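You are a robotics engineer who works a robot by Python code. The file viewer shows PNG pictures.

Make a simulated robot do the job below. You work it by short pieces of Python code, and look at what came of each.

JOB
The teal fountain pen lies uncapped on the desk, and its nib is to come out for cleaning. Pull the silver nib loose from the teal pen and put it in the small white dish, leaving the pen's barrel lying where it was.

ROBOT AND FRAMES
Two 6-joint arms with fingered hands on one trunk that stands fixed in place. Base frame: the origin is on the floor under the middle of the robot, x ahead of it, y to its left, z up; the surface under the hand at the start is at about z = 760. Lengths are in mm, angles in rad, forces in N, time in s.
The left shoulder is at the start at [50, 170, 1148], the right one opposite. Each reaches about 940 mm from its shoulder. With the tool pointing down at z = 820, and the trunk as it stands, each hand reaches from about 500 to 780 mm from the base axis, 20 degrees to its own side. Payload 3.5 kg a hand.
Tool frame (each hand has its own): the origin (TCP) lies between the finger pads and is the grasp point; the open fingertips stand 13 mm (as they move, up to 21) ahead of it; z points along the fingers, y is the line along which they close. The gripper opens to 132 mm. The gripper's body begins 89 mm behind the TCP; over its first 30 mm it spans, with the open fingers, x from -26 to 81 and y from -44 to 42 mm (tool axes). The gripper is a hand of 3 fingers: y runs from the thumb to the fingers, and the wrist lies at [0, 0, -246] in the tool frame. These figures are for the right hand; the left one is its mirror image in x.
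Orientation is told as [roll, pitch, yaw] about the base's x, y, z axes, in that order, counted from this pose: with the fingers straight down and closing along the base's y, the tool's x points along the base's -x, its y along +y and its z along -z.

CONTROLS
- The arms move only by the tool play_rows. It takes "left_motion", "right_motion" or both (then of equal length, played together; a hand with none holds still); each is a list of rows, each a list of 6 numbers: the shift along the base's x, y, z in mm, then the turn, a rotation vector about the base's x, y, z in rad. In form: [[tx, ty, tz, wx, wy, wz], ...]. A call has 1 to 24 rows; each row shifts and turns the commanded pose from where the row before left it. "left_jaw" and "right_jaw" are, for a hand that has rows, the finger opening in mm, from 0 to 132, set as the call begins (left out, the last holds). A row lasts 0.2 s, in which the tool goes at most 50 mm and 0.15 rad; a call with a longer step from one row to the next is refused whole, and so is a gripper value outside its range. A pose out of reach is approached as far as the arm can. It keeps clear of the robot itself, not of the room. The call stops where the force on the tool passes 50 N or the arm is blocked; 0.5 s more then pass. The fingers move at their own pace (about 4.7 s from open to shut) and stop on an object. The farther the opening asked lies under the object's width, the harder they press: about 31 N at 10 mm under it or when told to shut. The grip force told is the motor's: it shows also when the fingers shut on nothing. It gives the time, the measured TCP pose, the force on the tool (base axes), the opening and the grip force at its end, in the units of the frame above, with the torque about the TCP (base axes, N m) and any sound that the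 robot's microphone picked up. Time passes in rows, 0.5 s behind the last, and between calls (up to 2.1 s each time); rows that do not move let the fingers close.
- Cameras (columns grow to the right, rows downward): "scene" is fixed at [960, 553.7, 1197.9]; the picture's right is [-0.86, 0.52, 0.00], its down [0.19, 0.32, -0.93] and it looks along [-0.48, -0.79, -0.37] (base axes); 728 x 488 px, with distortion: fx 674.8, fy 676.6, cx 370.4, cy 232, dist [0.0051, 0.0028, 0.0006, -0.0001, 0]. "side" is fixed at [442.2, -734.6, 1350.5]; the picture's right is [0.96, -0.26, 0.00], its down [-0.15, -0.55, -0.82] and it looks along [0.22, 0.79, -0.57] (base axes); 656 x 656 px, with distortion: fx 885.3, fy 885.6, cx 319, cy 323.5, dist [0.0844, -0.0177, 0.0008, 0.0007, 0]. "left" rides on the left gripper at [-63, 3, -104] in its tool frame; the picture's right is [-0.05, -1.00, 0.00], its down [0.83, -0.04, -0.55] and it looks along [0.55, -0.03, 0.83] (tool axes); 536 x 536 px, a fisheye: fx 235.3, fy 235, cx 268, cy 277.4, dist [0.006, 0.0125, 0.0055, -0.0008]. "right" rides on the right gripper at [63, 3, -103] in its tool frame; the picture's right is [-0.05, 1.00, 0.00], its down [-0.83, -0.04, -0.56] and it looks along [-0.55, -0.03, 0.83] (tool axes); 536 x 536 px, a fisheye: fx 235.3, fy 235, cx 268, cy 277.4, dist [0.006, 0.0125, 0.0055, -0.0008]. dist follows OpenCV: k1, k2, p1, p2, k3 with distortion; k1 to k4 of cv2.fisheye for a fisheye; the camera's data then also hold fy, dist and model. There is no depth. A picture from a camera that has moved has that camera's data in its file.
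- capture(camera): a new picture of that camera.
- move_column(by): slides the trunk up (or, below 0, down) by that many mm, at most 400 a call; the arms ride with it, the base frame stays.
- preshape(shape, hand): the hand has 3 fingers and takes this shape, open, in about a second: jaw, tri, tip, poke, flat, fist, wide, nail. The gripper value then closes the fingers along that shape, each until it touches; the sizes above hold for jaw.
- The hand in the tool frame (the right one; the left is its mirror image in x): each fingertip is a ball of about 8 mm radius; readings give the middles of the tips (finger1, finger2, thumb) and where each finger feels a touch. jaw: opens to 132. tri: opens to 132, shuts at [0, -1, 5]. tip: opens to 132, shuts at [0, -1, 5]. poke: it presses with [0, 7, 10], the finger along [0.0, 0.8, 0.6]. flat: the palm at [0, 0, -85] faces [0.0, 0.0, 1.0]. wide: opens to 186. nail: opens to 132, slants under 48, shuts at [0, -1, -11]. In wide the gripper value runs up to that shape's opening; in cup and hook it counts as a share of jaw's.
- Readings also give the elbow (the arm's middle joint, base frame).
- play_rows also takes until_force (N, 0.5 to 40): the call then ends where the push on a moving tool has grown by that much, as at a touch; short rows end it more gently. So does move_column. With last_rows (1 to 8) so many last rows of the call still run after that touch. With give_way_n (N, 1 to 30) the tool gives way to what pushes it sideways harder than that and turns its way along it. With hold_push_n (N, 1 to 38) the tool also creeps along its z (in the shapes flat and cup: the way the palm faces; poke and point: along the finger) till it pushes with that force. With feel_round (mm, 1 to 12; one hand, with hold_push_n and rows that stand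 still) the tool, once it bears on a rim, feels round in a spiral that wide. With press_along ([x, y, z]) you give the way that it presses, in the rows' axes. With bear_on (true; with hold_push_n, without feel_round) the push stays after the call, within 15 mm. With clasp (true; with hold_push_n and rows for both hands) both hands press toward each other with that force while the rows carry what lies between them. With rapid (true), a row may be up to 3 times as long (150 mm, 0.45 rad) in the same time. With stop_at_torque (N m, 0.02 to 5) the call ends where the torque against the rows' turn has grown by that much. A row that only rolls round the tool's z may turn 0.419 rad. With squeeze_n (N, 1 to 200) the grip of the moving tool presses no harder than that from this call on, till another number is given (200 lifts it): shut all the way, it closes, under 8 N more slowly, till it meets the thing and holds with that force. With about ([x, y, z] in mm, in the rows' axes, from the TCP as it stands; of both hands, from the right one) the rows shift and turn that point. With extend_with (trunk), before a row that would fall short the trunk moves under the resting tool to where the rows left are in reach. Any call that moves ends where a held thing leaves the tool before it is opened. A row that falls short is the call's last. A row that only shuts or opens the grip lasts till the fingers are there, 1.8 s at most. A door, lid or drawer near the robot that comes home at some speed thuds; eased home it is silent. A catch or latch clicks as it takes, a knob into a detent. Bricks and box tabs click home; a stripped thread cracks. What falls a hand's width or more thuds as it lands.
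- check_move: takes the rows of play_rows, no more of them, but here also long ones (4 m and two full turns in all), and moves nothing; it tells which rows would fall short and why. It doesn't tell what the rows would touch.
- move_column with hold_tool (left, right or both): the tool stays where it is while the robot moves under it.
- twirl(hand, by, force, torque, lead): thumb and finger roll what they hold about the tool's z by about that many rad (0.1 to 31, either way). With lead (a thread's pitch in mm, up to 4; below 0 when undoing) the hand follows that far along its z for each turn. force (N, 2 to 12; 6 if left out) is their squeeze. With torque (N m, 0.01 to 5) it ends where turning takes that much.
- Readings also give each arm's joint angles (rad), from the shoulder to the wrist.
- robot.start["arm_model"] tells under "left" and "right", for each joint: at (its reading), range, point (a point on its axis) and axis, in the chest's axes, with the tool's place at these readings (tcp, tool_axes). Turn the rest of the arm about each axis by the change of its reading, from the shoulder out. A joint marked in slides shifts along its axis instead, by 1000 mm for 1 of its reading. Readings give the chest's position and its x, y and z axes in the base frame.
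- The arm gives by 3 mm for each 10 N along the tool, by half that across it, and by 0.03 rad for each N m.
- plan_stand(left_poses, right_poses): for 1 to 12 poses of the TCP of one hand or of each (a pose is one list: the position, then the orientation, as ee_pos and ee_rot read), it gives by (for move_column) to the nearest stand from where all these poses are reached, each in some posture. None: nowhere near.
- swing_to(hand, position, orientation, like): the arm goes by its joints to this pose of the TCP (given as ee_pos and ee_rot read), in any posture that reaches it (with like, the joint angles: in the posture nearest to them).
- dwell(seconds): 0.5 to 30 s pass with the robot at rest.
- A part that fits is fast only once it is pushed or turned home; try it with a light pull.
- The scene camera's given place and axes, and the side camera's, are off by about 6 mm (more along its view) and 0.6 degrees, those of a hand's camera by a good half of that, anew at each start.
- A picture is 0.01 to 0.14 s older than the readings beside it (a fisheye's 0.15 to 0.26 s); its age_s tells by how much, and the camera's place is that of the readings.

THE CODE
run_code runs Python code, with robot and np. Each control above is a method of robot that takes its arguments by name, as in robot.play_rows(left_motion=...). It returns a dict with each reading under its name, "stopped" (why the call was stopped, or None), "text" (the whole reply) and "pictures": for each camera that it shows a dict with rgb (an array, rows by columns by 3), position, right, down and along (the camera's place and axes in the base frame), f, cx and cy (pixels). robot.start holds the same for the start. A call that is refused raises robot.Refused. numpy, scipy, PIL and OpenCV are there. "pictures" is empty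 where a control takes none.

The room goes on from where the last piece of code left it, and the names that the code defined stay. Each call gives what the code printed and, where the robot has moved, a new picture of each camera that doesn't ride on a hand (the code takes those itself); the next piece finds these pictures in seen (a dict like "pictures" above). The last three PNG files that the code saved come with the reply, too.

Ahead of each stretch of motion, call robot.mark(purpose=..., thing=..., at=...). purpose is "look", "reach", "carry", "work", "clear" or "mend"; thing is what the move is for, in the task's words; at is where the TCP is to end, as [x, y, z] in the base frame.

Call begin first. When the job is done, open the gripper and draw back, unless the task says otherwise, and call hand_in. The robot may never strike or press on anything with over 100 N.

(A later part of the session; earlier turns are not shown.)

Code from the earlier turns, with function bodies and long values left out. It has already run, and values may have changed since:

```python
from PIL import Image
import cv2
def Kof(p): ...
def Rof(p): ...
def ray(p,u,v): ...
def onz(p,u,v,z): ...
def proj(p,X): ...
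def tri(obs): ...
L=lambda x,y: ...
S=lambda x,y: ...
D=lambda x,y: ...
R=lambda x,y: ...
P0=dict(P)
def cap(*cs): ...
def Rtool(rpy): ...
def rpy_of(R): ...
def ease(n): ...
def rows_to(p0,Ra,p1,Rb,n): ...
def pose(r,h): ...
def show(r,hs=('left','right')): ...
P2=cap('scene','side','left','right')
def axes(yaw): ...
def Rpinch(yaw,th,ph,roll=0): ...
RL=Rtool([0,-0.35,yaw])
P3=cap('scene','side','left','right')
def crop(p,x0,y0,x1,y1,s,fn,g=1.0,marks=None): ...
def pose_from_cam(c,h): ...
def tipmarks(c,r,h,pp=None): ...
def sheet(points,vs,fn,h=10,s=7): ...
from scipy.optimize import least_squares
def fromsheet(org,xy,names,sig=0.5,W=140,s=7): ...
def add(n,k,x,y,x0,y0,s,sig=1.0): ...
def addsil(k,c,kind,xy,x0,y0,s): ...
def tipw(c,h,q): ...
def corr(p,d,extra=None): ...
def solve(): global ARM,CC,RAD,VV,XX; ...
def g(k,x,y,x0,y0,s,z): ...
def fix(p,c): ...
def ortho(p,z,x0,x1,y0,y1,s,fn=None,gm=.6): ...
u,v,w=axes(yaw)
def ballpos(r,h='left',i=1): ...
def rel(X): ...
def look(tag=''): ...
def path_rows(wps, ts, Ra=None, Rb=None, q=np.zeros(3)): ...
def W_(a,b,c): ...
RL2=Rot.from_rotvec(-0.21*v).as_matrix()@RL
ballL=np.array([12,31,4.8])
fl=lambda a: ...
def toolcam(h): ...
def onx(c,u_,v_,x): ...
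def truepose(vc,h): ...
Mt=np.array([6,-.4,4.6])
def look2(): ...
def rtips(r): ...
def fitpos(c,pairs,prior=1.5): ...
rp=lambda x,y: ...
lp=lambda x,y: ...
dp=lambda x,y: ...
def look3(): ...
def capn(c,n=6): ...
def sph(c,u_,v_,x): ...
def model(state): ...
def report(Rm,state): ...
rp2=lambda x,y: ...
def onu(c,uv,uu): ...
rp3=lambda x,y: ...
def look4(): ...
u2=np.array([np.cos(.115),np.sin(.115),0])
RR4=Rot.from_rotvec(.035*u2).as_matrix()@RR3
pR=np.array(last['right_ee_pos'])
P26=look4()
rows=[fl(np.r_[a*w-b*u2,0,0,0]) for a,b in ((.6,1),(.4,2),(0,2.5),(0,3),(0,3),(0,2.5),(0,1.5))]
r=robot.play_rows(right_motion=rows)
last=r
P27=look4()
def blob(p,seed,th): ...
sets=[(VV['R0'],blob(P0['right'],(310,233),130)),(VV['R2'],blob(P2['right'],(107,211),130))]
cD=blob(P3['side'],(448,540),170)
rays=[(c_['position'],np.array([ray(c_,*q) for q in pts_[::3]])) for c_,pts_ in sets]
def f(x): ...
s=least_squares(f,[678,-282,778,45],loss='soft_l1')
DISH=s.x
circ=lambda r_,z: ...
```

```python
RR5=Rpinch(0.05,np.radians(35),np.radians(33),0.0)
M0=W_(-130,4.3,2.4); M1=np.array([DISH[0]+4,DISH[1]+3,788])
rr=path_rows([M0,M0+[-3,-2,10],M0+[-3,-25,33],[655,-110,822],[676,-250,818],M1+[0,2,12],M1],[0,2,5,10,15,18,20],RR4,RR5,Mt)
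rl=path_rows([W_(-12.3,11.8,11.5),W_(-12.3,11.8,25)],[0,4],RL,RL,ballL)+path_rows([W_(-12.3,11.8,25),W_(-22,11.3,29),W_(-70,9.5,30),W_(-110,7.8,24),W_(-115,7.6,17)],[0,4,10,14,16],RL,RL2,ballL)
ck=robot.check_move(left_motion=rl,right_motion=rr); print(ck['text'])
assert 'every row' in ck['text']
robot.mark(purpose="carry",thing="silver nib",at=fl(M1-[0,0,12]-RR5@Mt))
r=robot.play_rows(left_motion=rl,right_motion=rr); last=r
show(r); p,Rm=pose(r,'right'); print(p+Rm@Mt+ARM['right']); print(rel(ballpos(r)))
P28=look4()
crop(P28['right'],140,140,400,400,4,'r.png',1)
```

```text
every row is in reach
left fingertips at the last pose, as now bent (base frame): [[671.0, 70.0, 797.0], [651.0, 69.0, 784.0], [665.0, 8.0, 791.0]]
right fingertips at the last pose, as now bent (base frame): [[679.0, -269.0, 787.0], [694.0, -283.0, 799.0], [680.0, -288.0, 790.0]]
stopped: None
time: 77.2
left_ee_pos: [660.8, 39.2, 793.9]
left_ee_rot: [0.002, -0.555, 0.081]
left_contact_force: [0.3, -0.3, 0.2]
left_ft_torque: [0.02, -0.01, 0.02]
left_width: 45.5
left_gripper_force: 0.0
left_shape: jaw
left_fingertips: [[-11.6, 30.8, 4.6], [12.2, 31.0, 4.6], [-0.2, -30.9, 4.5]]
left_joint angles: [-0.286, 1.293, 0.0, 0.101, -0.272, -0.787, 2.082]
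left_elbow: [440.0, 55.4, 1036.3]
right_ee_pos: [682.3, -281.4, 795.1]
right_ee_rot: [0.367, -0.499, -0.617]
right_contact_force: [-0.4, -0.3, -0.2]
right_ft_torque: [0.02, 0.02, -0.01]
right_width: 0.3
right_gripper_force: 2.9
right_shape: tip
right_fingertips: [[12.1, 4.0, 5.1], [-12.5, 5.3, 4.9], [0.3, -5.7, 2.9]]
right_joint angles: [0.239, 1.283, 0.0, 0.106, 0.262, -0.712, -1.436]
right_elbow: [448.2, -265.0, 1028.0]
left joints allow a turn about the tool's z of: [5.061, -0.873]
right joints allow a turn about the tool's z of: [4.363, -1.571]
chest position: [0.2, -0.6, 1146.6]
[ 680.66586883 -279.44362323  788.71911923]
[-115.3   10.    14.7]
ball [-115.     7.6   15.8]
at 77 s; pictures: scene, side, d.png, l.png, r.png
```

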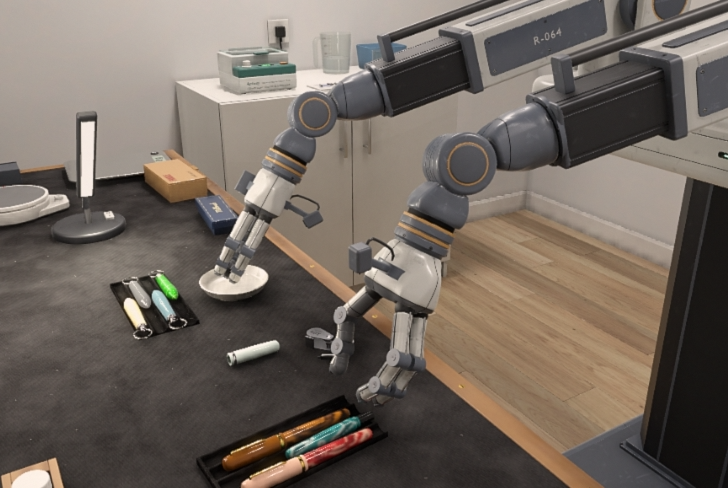

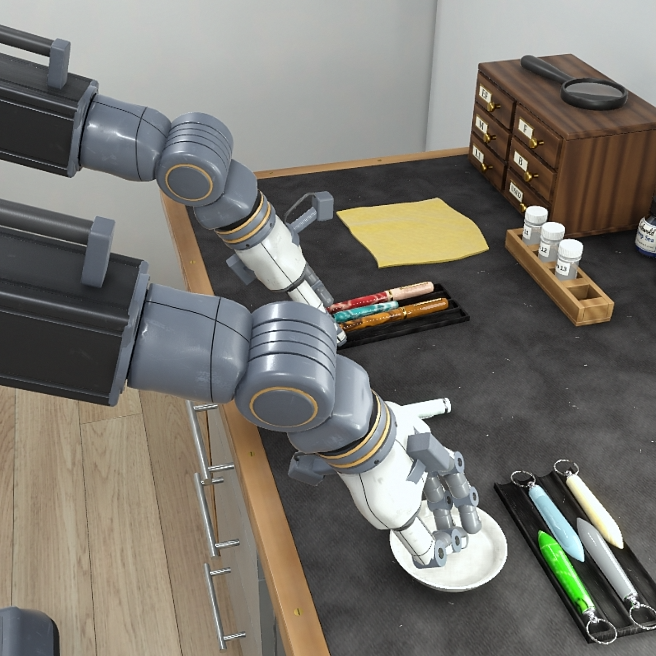

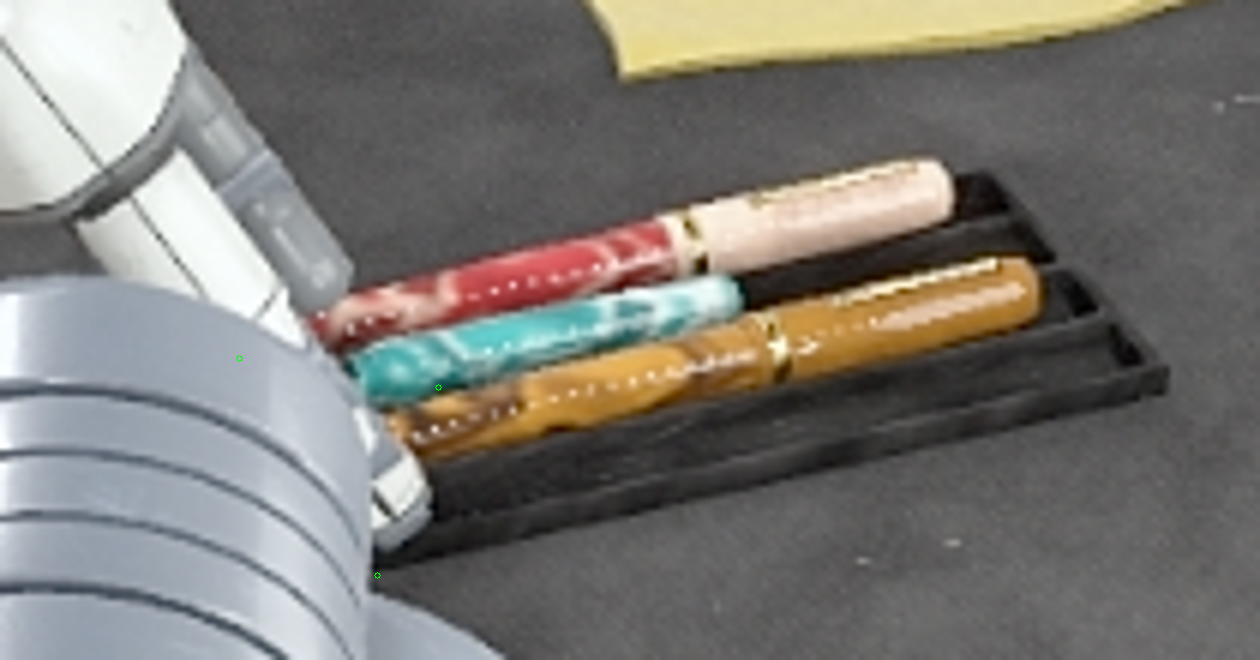

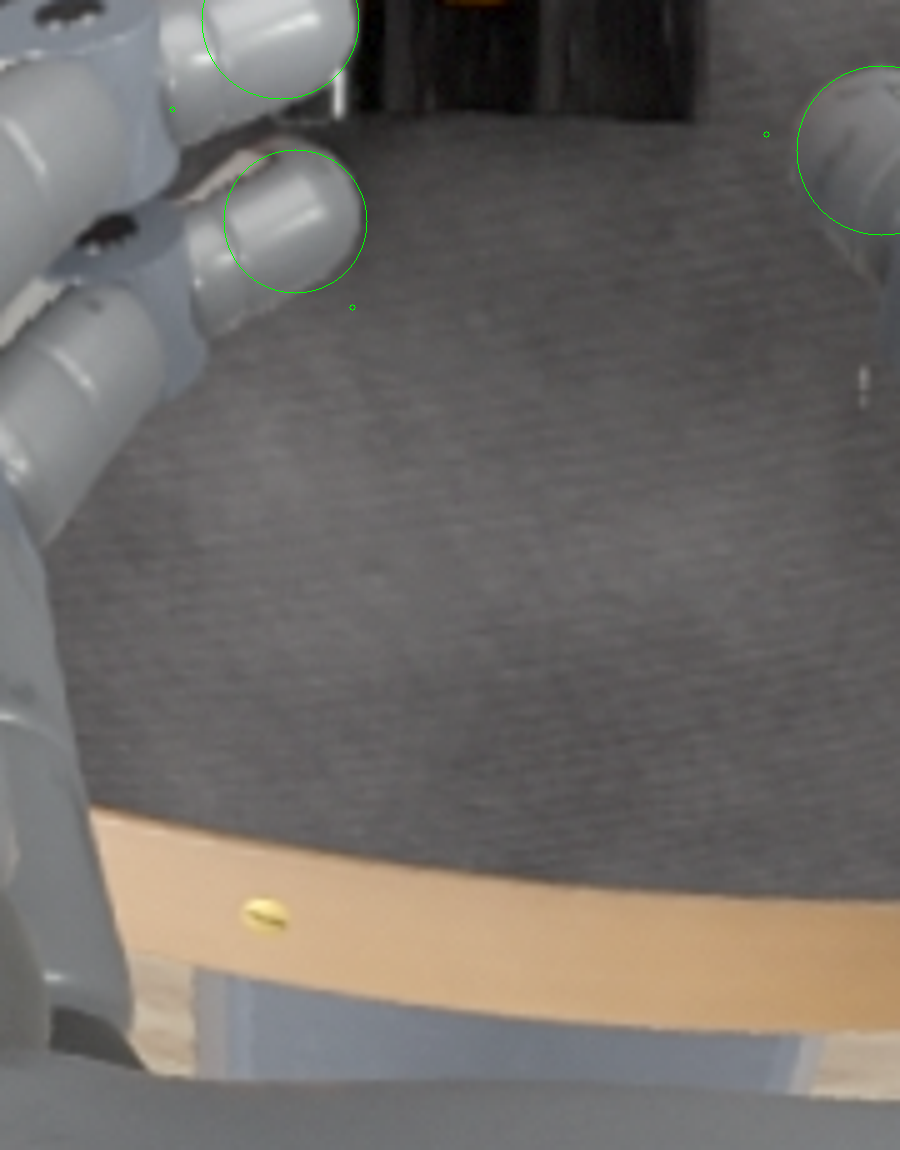

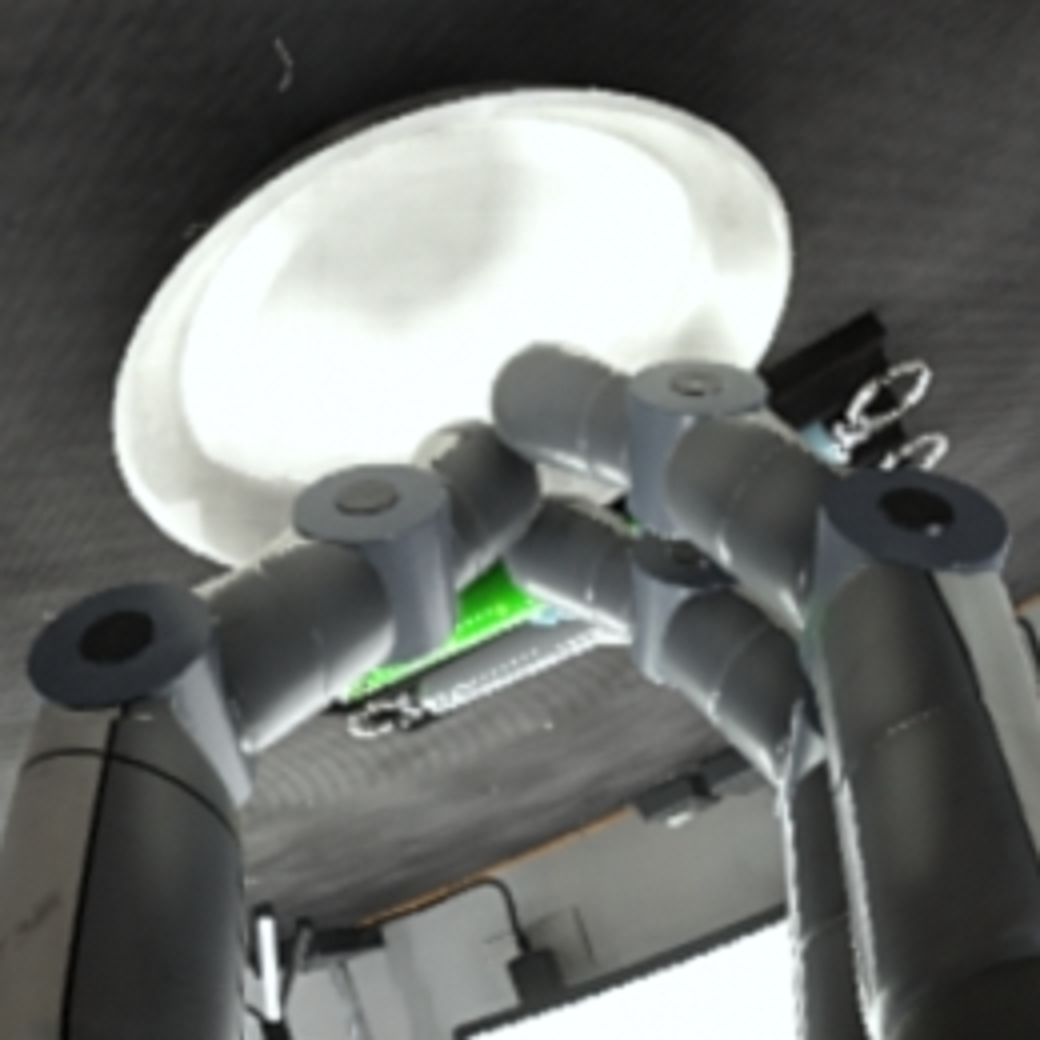

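```python
crop(P28['left'],0,0,536,536,2,'l.png',.7)
crop(P28['right'],0,0,536,536,2,'r.png',.7)
crop(P28['scene'],160,240,460,440,4,'s.png',.7)
```

```text
at 77 s; pictures: l.png, r.png, s.png
```

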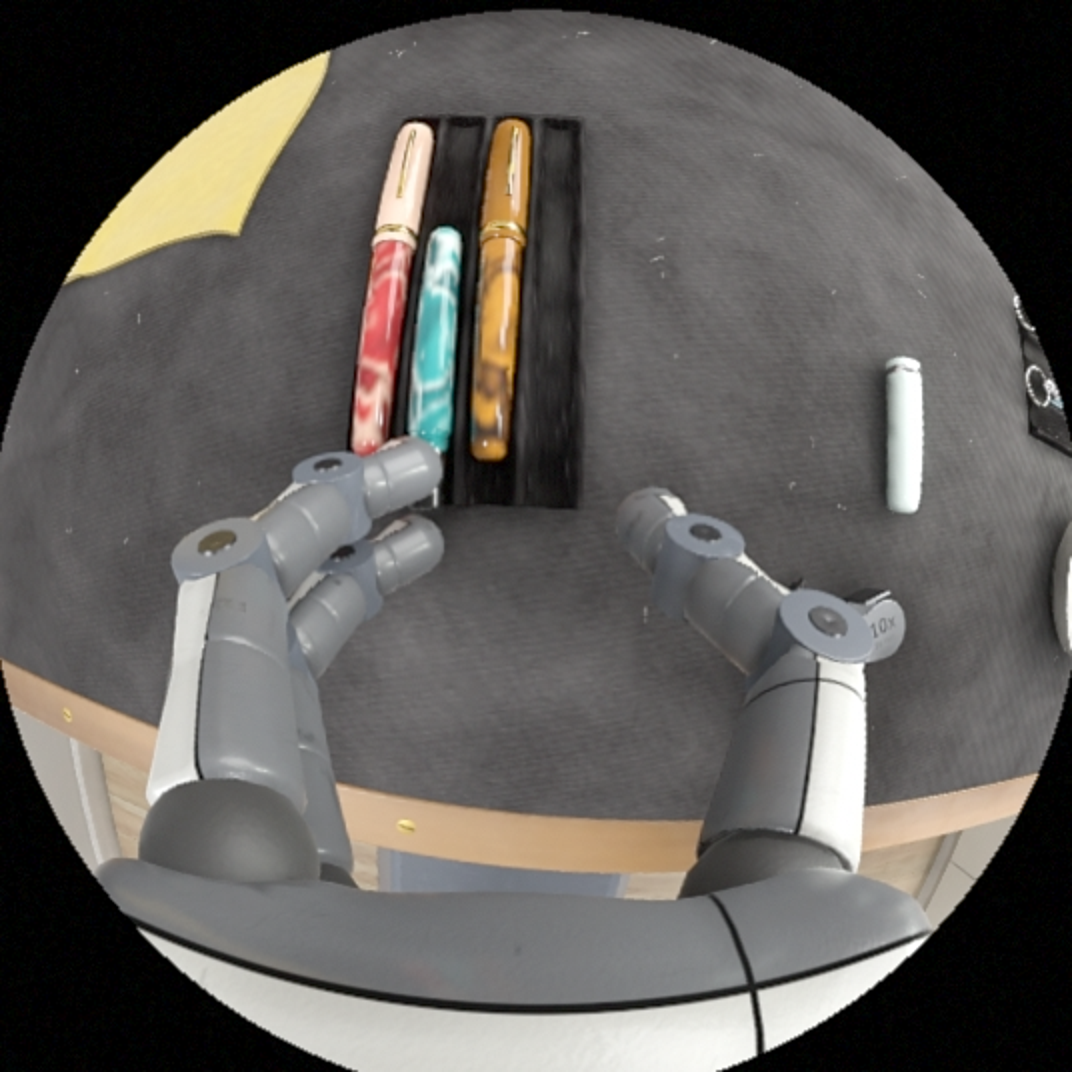

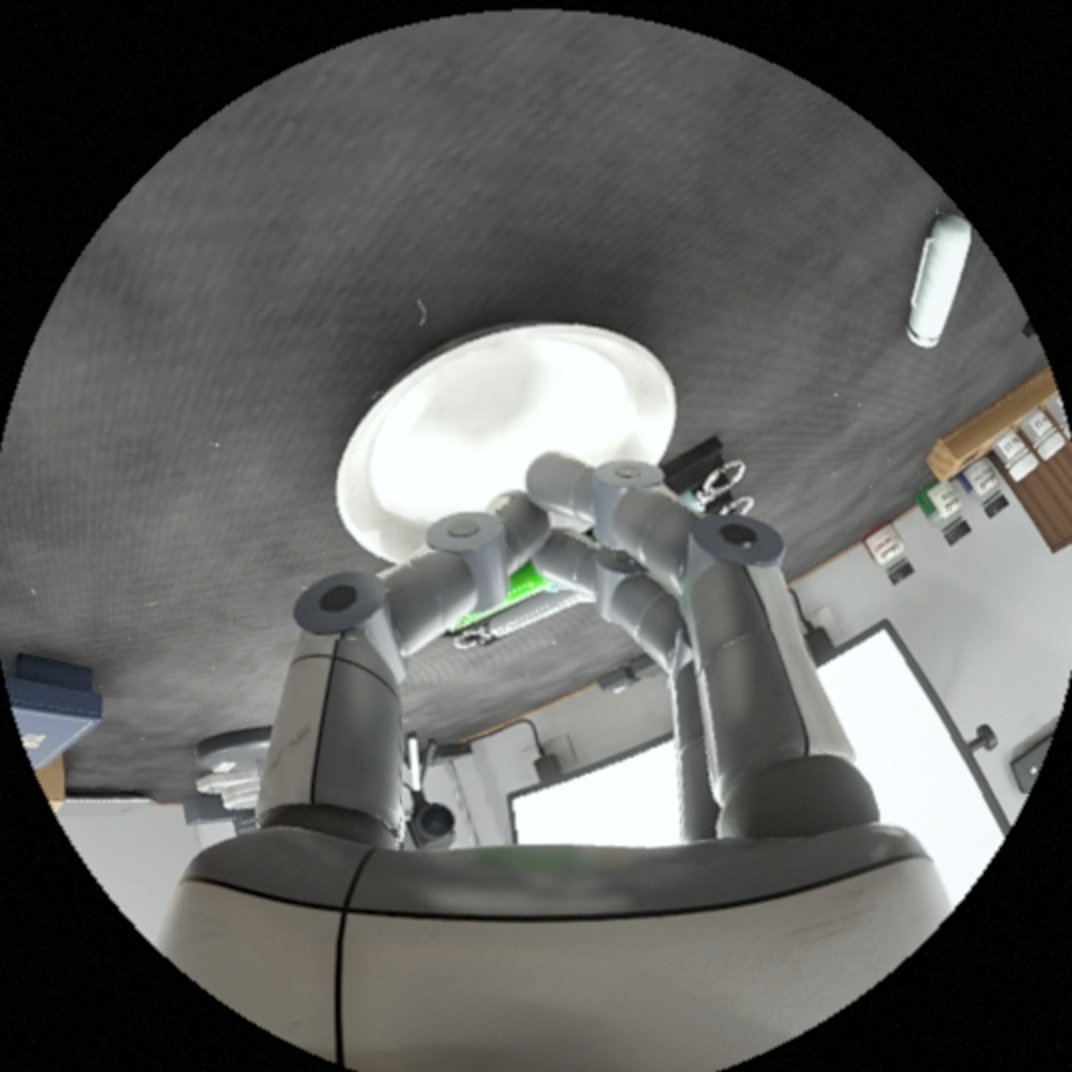

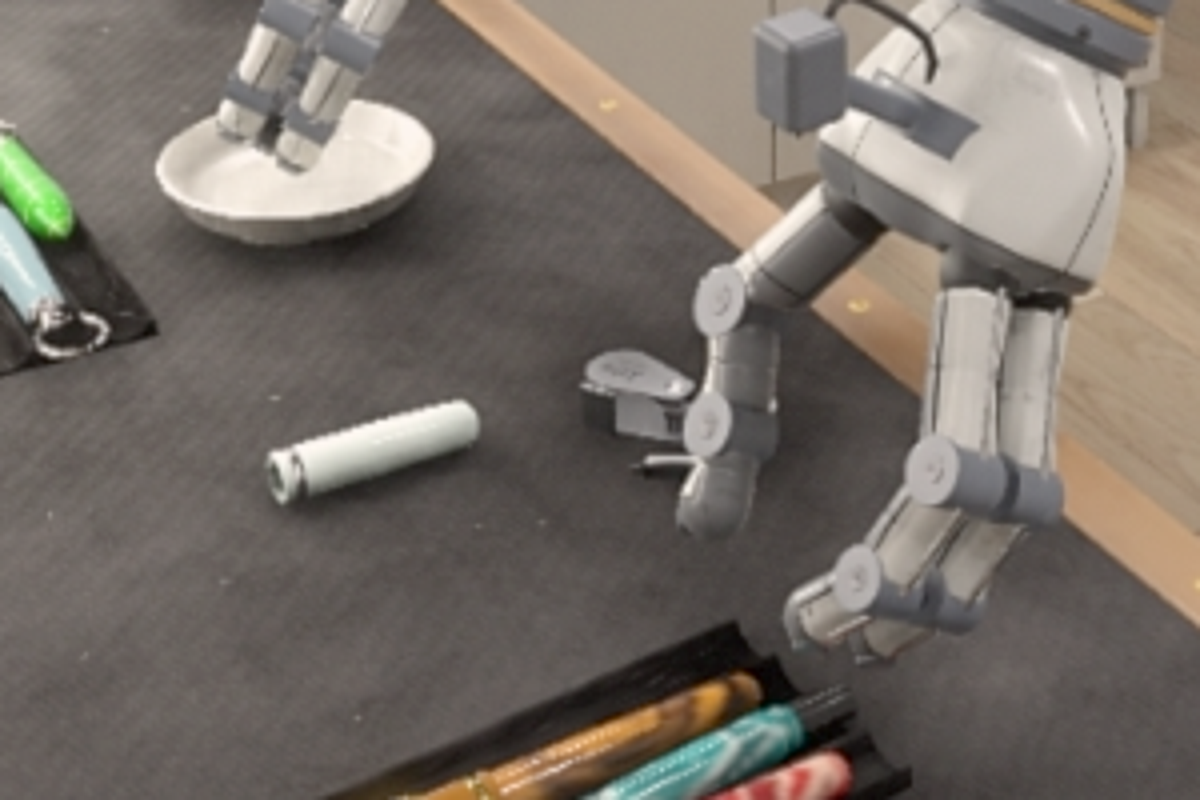

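```python
cL=fix(P28['left'],'left')
for a,b in [((420,300),(461,300)),((409,420),(452,420))]:
    print(rel((onz(cL,a[0]/2-.5,a[1]/2-.5,767.8)+onz(cL,b[0]/2-.5,b[1]/2-.5,767.8))/2))
print('tail',rel(onz(cL,446/2-.5,227/2-.5,767.8)),'front',rel(onz(cL,*lp(310,120),771)),'corner',rel(onz(cL,*lp(697,122),764.8)))
rl=path_rows([W_(-115,7.6,15.8),W_(-114.5,8,8),W_(-112,8.2,5.7)],[0,2,3],RL2,RL2,ballL)+path_rows([W_(-112,8.2,5.7),W_(-59,9.9,5.7),W_(-55,10,5.7)],[0,12,14],RL2,RL2,ballL)
rr=path_rows([M1,M1+[0,2,22],M1+[-5,30,55]],[0,6,17],RR5,RR5,Mt)
robot.mark(purpose="work",thing="teal pen's barrel",at=fl(W_(-55,10,5.7)-RL2@ballL))
r=robot.play_rows(left_motion=rl,right_motion=rr,until_force=4); last=r
show(r); print(rel(ballpos(r)))
P29=cap('left','right','scene','side')
crop(P29['left'],0,0,536,536,2,'l.png',.7)
crop(P29['scene'],290,320,380,380,12,'s.png',.6)
```

```text
[-32.7  10.7  -0.7]
[-75.4   9.5  -0.7]
tail [-1.3 12.6 -0.7] front [-103.5    8.7    2.5] corner [-100.8  -38.6   -3.7]
stopped: None
time: 81.1
left_ee_pos: [720.8, 45.7, 784.2]
left_ee_rot: [-0.004, -0.56, 0.086]
left_contact_force: [-1.3, 0.0, -0.1]
left_ft_torque: [-0.02, 0.03, 0.01]
left_width: 45.5
left_gripper_force: 0.0
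left_shape: jaw
left_fingertips: [[-11.6, 30.8, 4.6], [12.2, 31.0, 4.6], [-0.2, -30.9, 4.5]]
left_joint angles: [-0.243, 1.302, 0.0, 0.155, -0.239, -0.778, 2.023]
left_elbow: [495.2, 59.2, 1021.9]
right_ee_pos: [674.9, -250.7, 850.6]
right_ee_rot: [0.365, -0.497, -0.617]
right_contact_force: [0.0, -0.1, 0.4]
right_ft_torque: [0.01, -0.05, 0.01]
right_width: 0.3
right_gripper_force: 2.9
right_shape: tip
right_fingertips: [[12.1, 4.0, 5.1], [-12.5, 5.3, 4.9], [0.3, -5.7, 2.9]]
right_joint angles: [0.182, 1.382, 0.0, 0.082, 0.192, -0.798, -1.325]
right_elbow: [439.9, -241.5, 1073.2]
left joints allow a turn about the tool's z of: [4.887, -0.873]
right joints allow a turn about the tool's z of: [4.189, -1.571]
chest position: [0.2, -0.5, 1146.6]
[-55.   12.2   4.8]
at 81 s; pictures: scene, side, l.png, s.png
```

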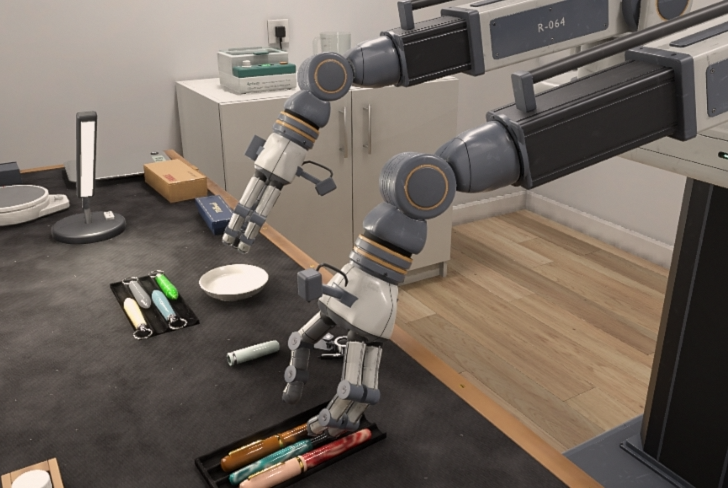

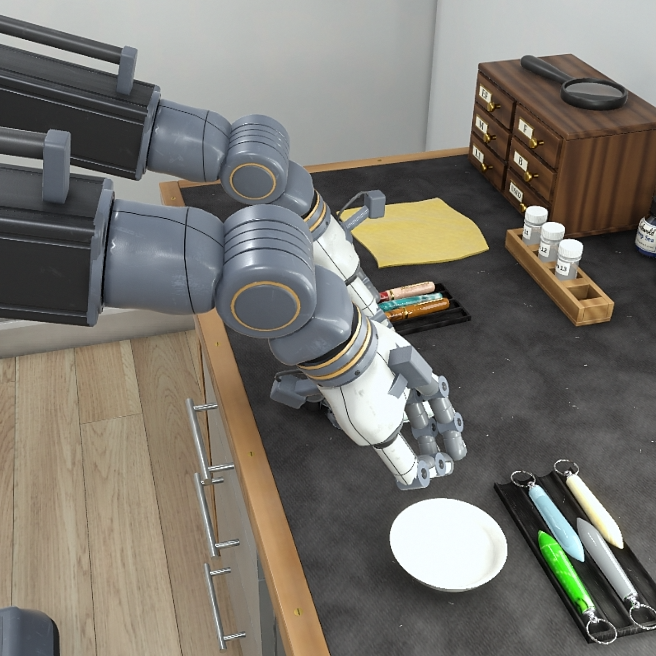

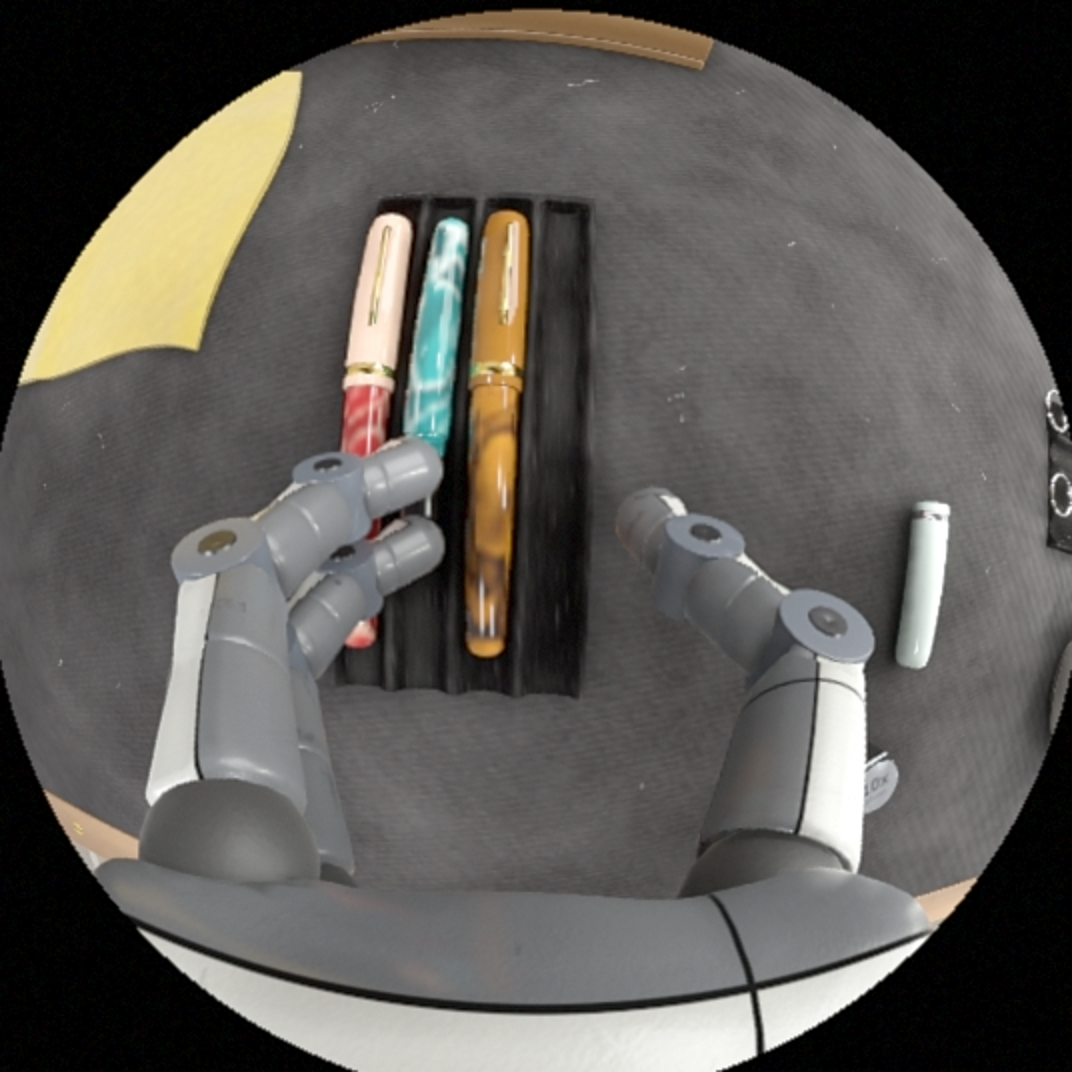

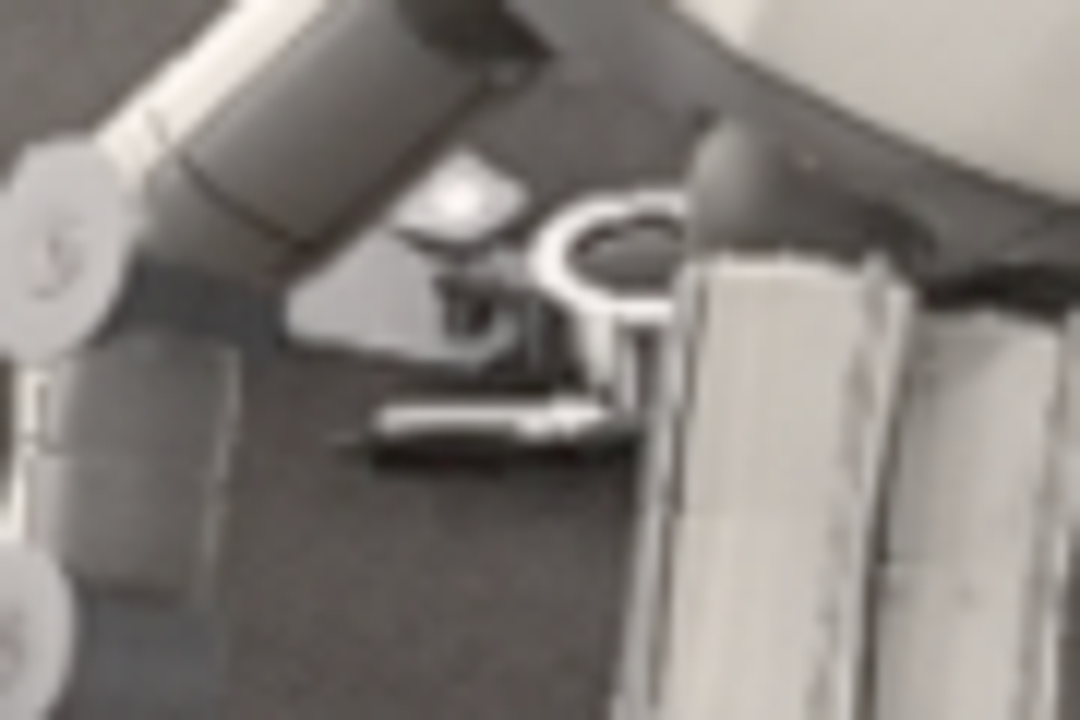

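```python
sp_=lambda x,y:np.array([290+x/12-.5,320+y/12-.5])
for a,z in [((335,445),762),((380,420),764.5),((560,418),764),((615,415),763.5)]: print(onz(VV['S'],*sp_(*a),z).round(1))
print(tri([(VV['S'],*sp_(335,445)),(fix(P28['left'],'left'),802/2-.5,580/2-.5)]))
Image.fromarray(np.hstack([ortho(VV['R2'],775,590,690,-130,-20,6),ortho(fix(P29['scene'],'scene'),762.5,590,690,-130,-20,6)])).save('o.png')
cL=fix(P29['left'],'left')
print('tail',rel(onz(cL,453/2-.5,218/2-.5,767.8)),[rel(onz(cL,a/2-.5,b/2-.5,764.8)) for a,b in [(579,698),(596,200),(380,193)]],rel(tipw(P29['left'],'left',ballL)+ARM['left']))
```

```text
[655.1 -63.4 762. ]
[650.9 -61.6 764.5]
[635.1 -53.4 764. ]
[629.7 -51.7 763.5]
(array([655.38717556, -62.21172231, 762.61661842]), [array([0.2, 0.1]), array([ 0.3, -0.2])])
tail [53.6 11.  -0.7] [array([-97.7, -38. ,  -3.7]), array([ 68.1, -36.3,  -3.7]), array([69.7, 39.9, -3.7])] [-55.1  10.6   3.5]
at 81 s; pictures: o.png
```

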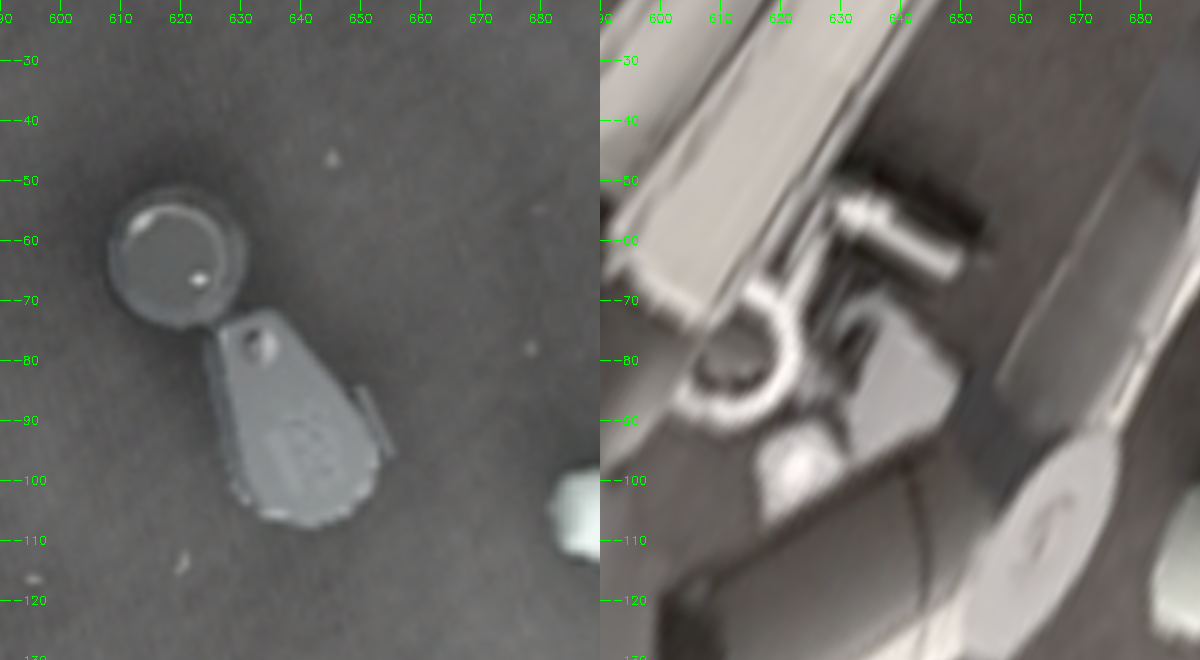

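```python
ballW=np.array([12,58,5.])
t0=W_(-55,10.5,4.3); 
rl=path_rows([t0,W_(-57,10.3,12),W_(-52,10,24),W_(-28,20,26),W_(-17,24.5,19),W_(-16,24.5,6)],[0,1,3,7,10,13],RL2,RL,ballL)
robot.mark(purpose="mend",thing="tray with the teal pen's barrel",at=fl(W_(-16,34.5,1.3)-RL@ballW))
r=robot.play_rows(left_motion=rl[:3])
r=robot.play_rows(left_motion=rl[3:],left_jaw=100); last=r
show(r,['left']); print(rel(ballpos(r)))
P30=cap('left','right','scene','side')
crop(P30['left'],0,0,536,536,2,'l.png',.7)
```

```text
stopped: None
time: 84.5
left_ee_pos: [760.7, 62.5, 784.4]
left_ee_rot: [0.0, -0.352, 0.08]
left_contact_force: [-0.2, 0.4, 0.0]
left_ft_torque: [-0.01, 0.02, 0.0]
left_width: 97.8
left_gripper_force: 0.1
left_shape: jaw
left_fingertips: [[-11.3, 58.1, 5.3], [12.8, 57.8, 5.8], [-0.2, -58.8, 4.2]]
left_joint angles: [-0.18, 1.367, 0.0, 0.229, -0.105, -1.026, 1.871]
left_elbow: [577.6, 72.9, 1037.1]
left joints allow a turn about the tool's z of: [4.887, -1.047]
chest position: [0.4, -0.5, 1146.6]
[-16.2  52.9   5.6]
at 84 s; pictures: scene, side, l.png
```

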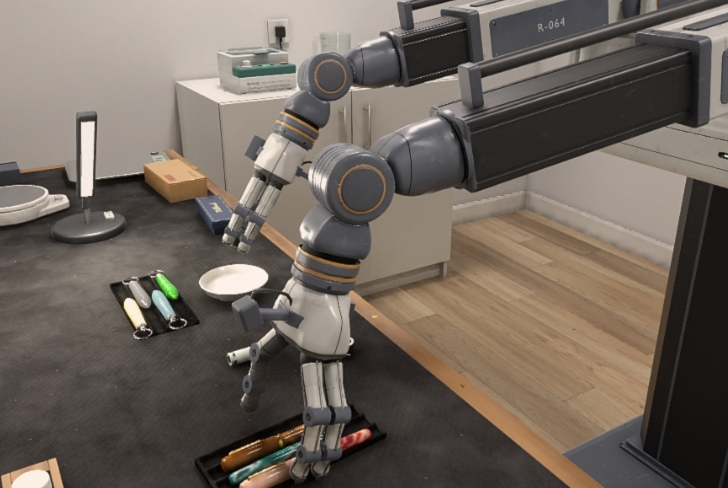

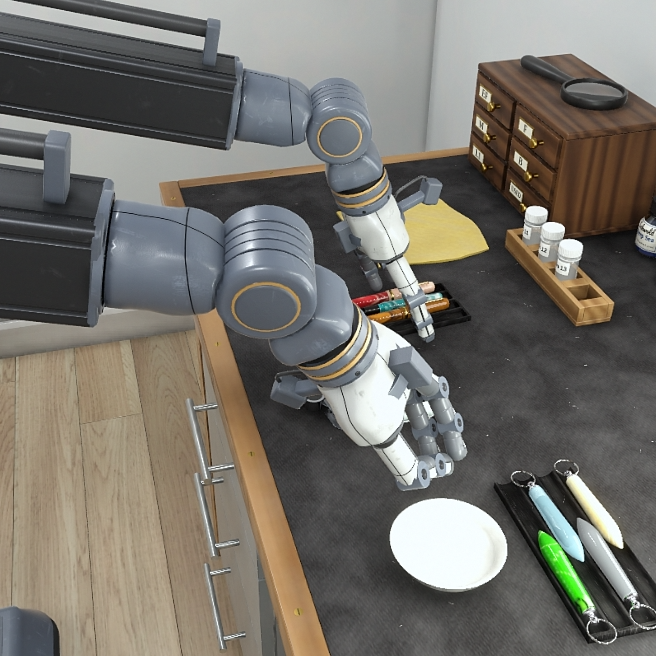

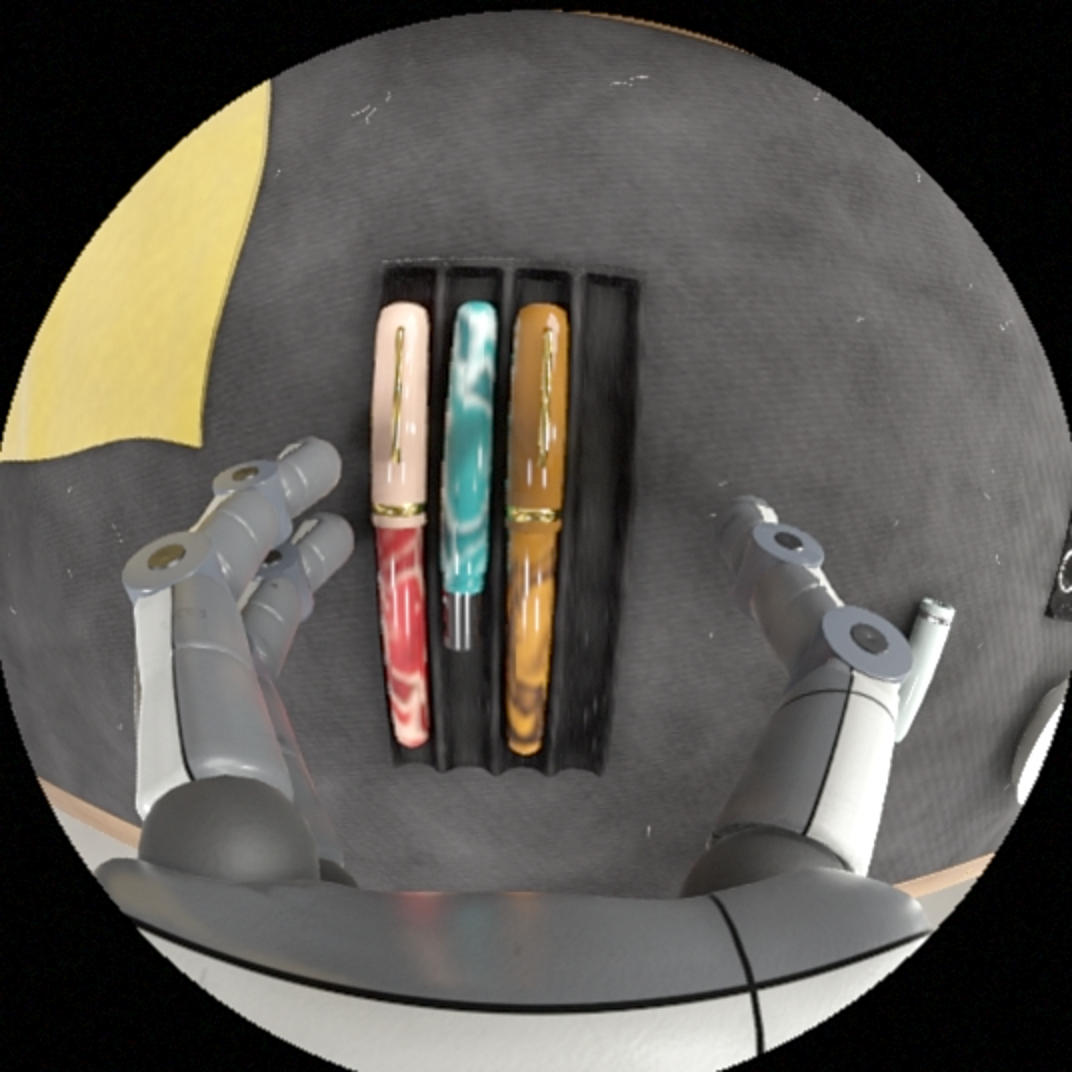

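```python
cL=fix(P30['left'],'left')
b=rel(tipw(P30['left'],'left',ballW)+ARM['left']); ctr=rel(onz(cL,465/2-.5,560/2-.5,767.8)); print(b,ctr)
gap=b[1]-ctr[1]   # ball to teal axis, sideways
push=gap-35.0+10.3; print(push)
rl=path_rows([W_(-16,52,5.3),W_(-13,49,1.3),W_(-12.5,52-push+2,1.3),W_(-12.5,52-push,1.3)],[0,3,7,9],RL,RL,ballW)
r=robot.play_rows(left_motion=rl,until_force=3); last=r
show(r,['left']); print(rel(ballpos(r)))
P31=cap('left','right','scene','side')
crop(P31['left'],100,100,400,420,3,'l.png',.7)
a=np.hstack([P0['scene']['rgb'][380:488,180:400],P31['scene']['rgb'][380:488,180:400]]); b=np.hstack([P3['side']['rgb'][265:365,290:510],P31['side']['rgb'][265:365,290:510]])
Image.fromarray(cv2.resize(np.vstack([a,b]),None,fx=3,fy=3,interpolation=cv2.INTER_CUBIC)).save('s.png')
```

```text
[-15.4  51.8   5.7] [-19.7  11.8  -0.7]
15.3
stopped: None
time: 86.8
left_ee_pos: [765.0, 47.5, 780.9]
left_ee_rot: [0.0, -0.352, 0.08]
left_contact_force: [0.4, 1.1, -0.5]
left_ft_torque: [0.0, 0.0, -0.02]
left_width: 98.7
left_gripper_force: 0.0
left_shape: jaw
left_fingertips: [[-11.3, 58.1, 5.3], [12.4, 57.7, 3.4], [-0.2, -58.8, 4.2]]
left_touch: [-, [11.8, 51.6, 8.4], -]
left_joint angles: [-0.202, 1.363, 0.0, 0.236, -0.113, -1.025, 1.895]
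left_elbow: [583.8, 60.0, 1032.7]
left joints allow a turn about the tool's z of: [4.887, -1.047]
chest position: [0.3, -0.5, 1146.6]
[-13.5  37.6   4.5]
at 87 s; pictures: scene, side, l.png, s.png
```

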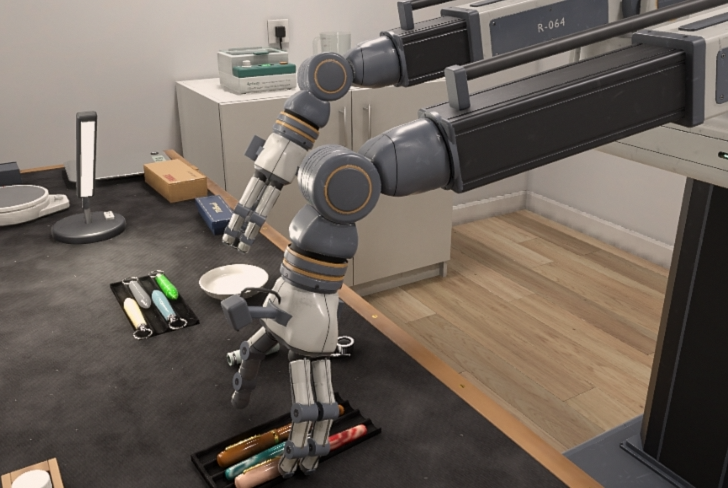

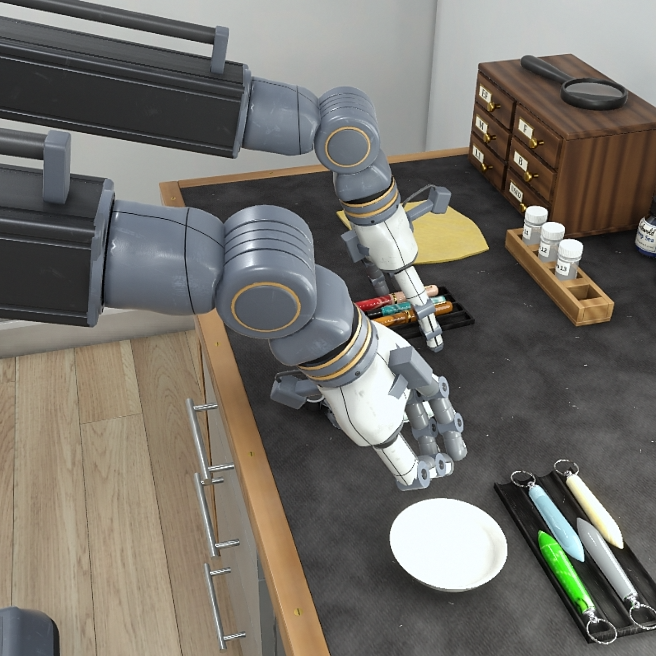

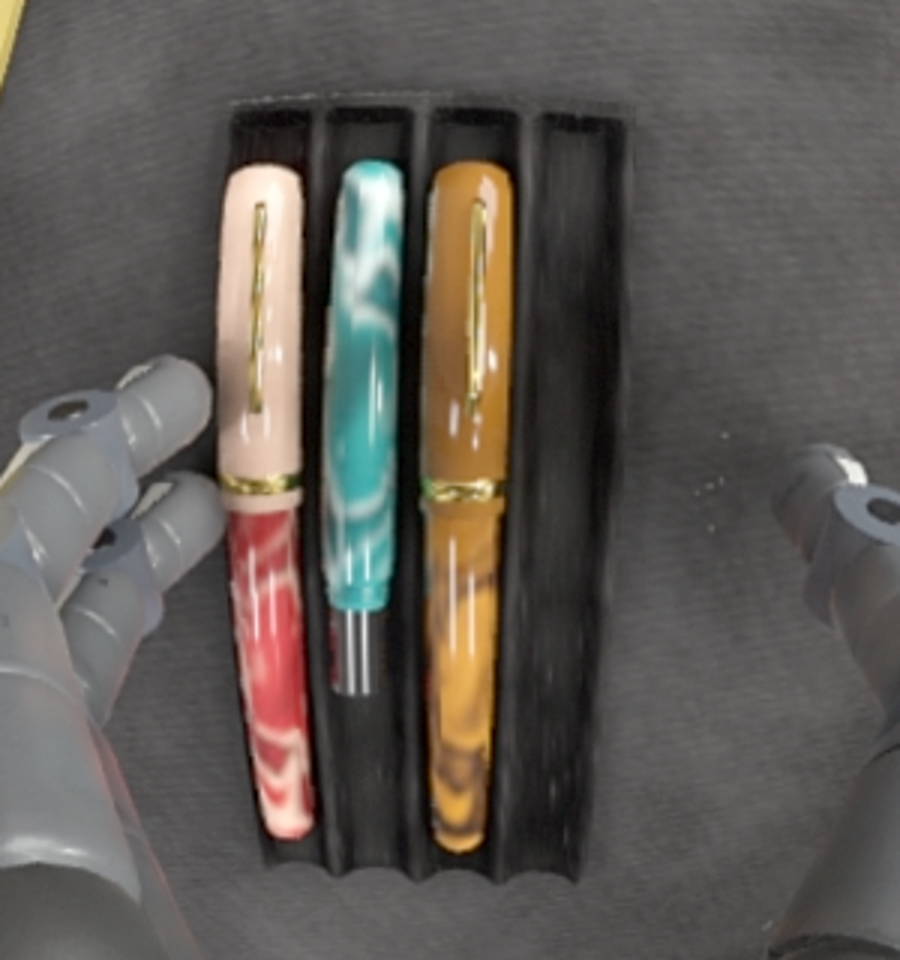

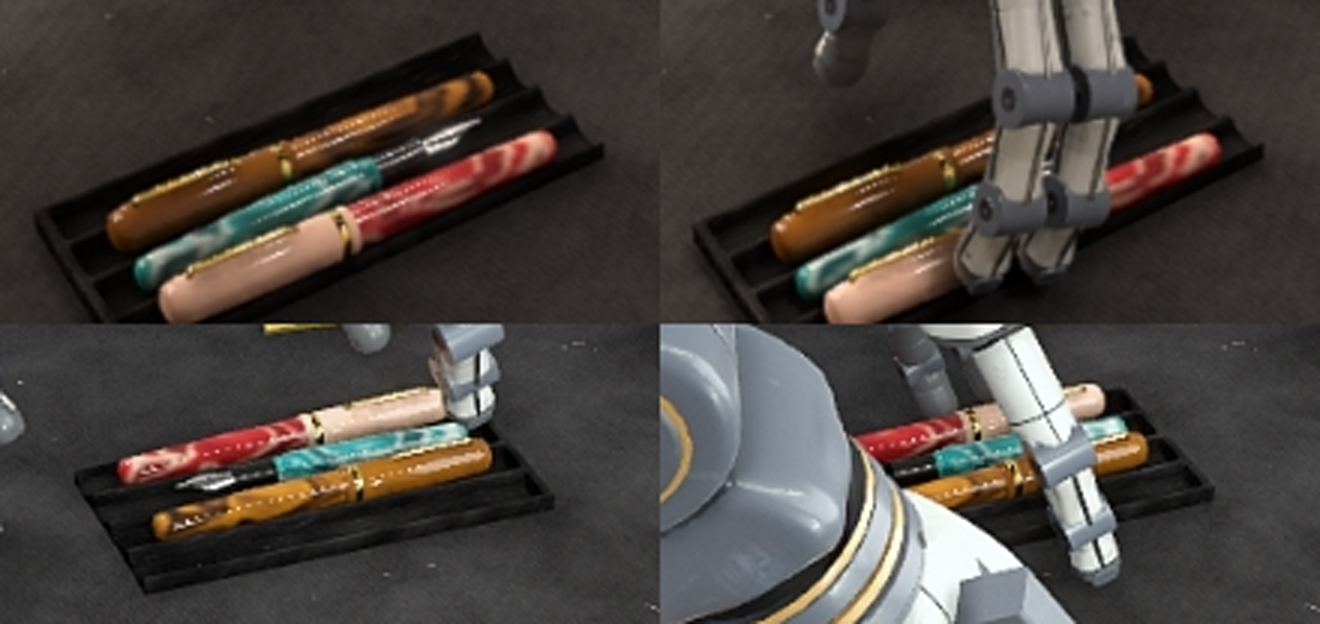

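```python
RR6=Rtool([0,-0.33,0]); F1=np.array([12,48,5.])
tRnow=M1+[-5,30,55]-RR5@Mt
rr=path_rows([tRnow+RR5@F1,[665,-130,835],[648,-71,797]],[0,9,16],RR5,RR6,F1)
b0=W_(-12.5,36.7,1.3)
rl=path_rows([b0,b0+[0,8,8],b0+[-5,45,55],[715,270,900]],[0,2,5,16],RL,Rtool([0,-0.2,0]),ballW)
ck=robot.check_move(left_motion=rl,right_motion=rr); print(ck['text'])
assert 'every row' in ck['text']
robot.mark(purpose="mend",thing="silver nib",at=fl(np.array([648,-71,769.5])-RR6@F1))
r=robot.play_rows(left_motion=rl,right_motion=rr,right_jaw=80); last=r
show(r); print(ballpos(r,'right',0))
P32=cap('left','right','scene','side')
crop(P32['right'],0,0,536,536,2,'r.png',.7)
crop(P32['scene'],290,315,380,375,12,'s.png',.6)
crop(P32['side'],285,365,385,445,11,'d.png',.6)
```

```text
every row is in reach
left fingertips at the last pose, as now bent (base frame): [[738.0, 270.0, 906.0], [715.0, 270.0, 902.0], [726.0, 153.0, 905.0]]
right fingertips at the last pose, as now bent (base frame): [[647.0, -114.0, 798.0], [669.0, -113.0, 805.0], [657.0, -124.0, 803.0]]
stopped: None
time: 90.5
left_ee_pos: [724.7, 211.8, 910.2]
left_ee_rot: [0.002, -0.202, -0.002]
left_contact_force: [0.2, 0.4, 0.3]
left_ft_torque: [0.04, 0.01, -0.01]
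left_width: 99.9
left_gripper_force: 0.0
left_shape: jaw
left_fingertips: [[-11.3, 58.1, 5.3], [11.8, 58.6, 5.6], [-0.2, -58.8, 4.2]]
left_joint angles: [0.066, 1.578, 0.0, 0.206, 0.012, -1.375, 1.501]
left_elbow: [575.2, 204.6, 1150.8]
right_ee_pos: [657.0, -115.8, 806.6]
right_ee_rot: [-0.002, -0.322, 0.004]
right_contact_force: [-0.3, 0.4, -0.3]
right_ft_torque: [-0.01, -0.01, -0.04]
right_width: 78.9
right_gripper_force: 0.1
right_shape: tip
right_fingertips: [[12.2, 48.6, 5.3], [-11.9, 47.9, 4.5], [-0.4, -49.1, 4.1]]
right_joint angles: [-0.101, 1.374, 0.0, 0.12, -0.038, -1.054, -1.459]
right_elbow: [483.3, -125.1, 1062.0]
left joints allow a turn about the tool's z of: [4.363, -1.396]
right joints allow a turn about the tool's z of: [4.363, -1.396]
chest position: [0.2, -0.5, 1147.3]
[647.132745   -68.15551409 798.00588014]
at 91 s; pictures: scene, side, r.png, s.png, d.png
```

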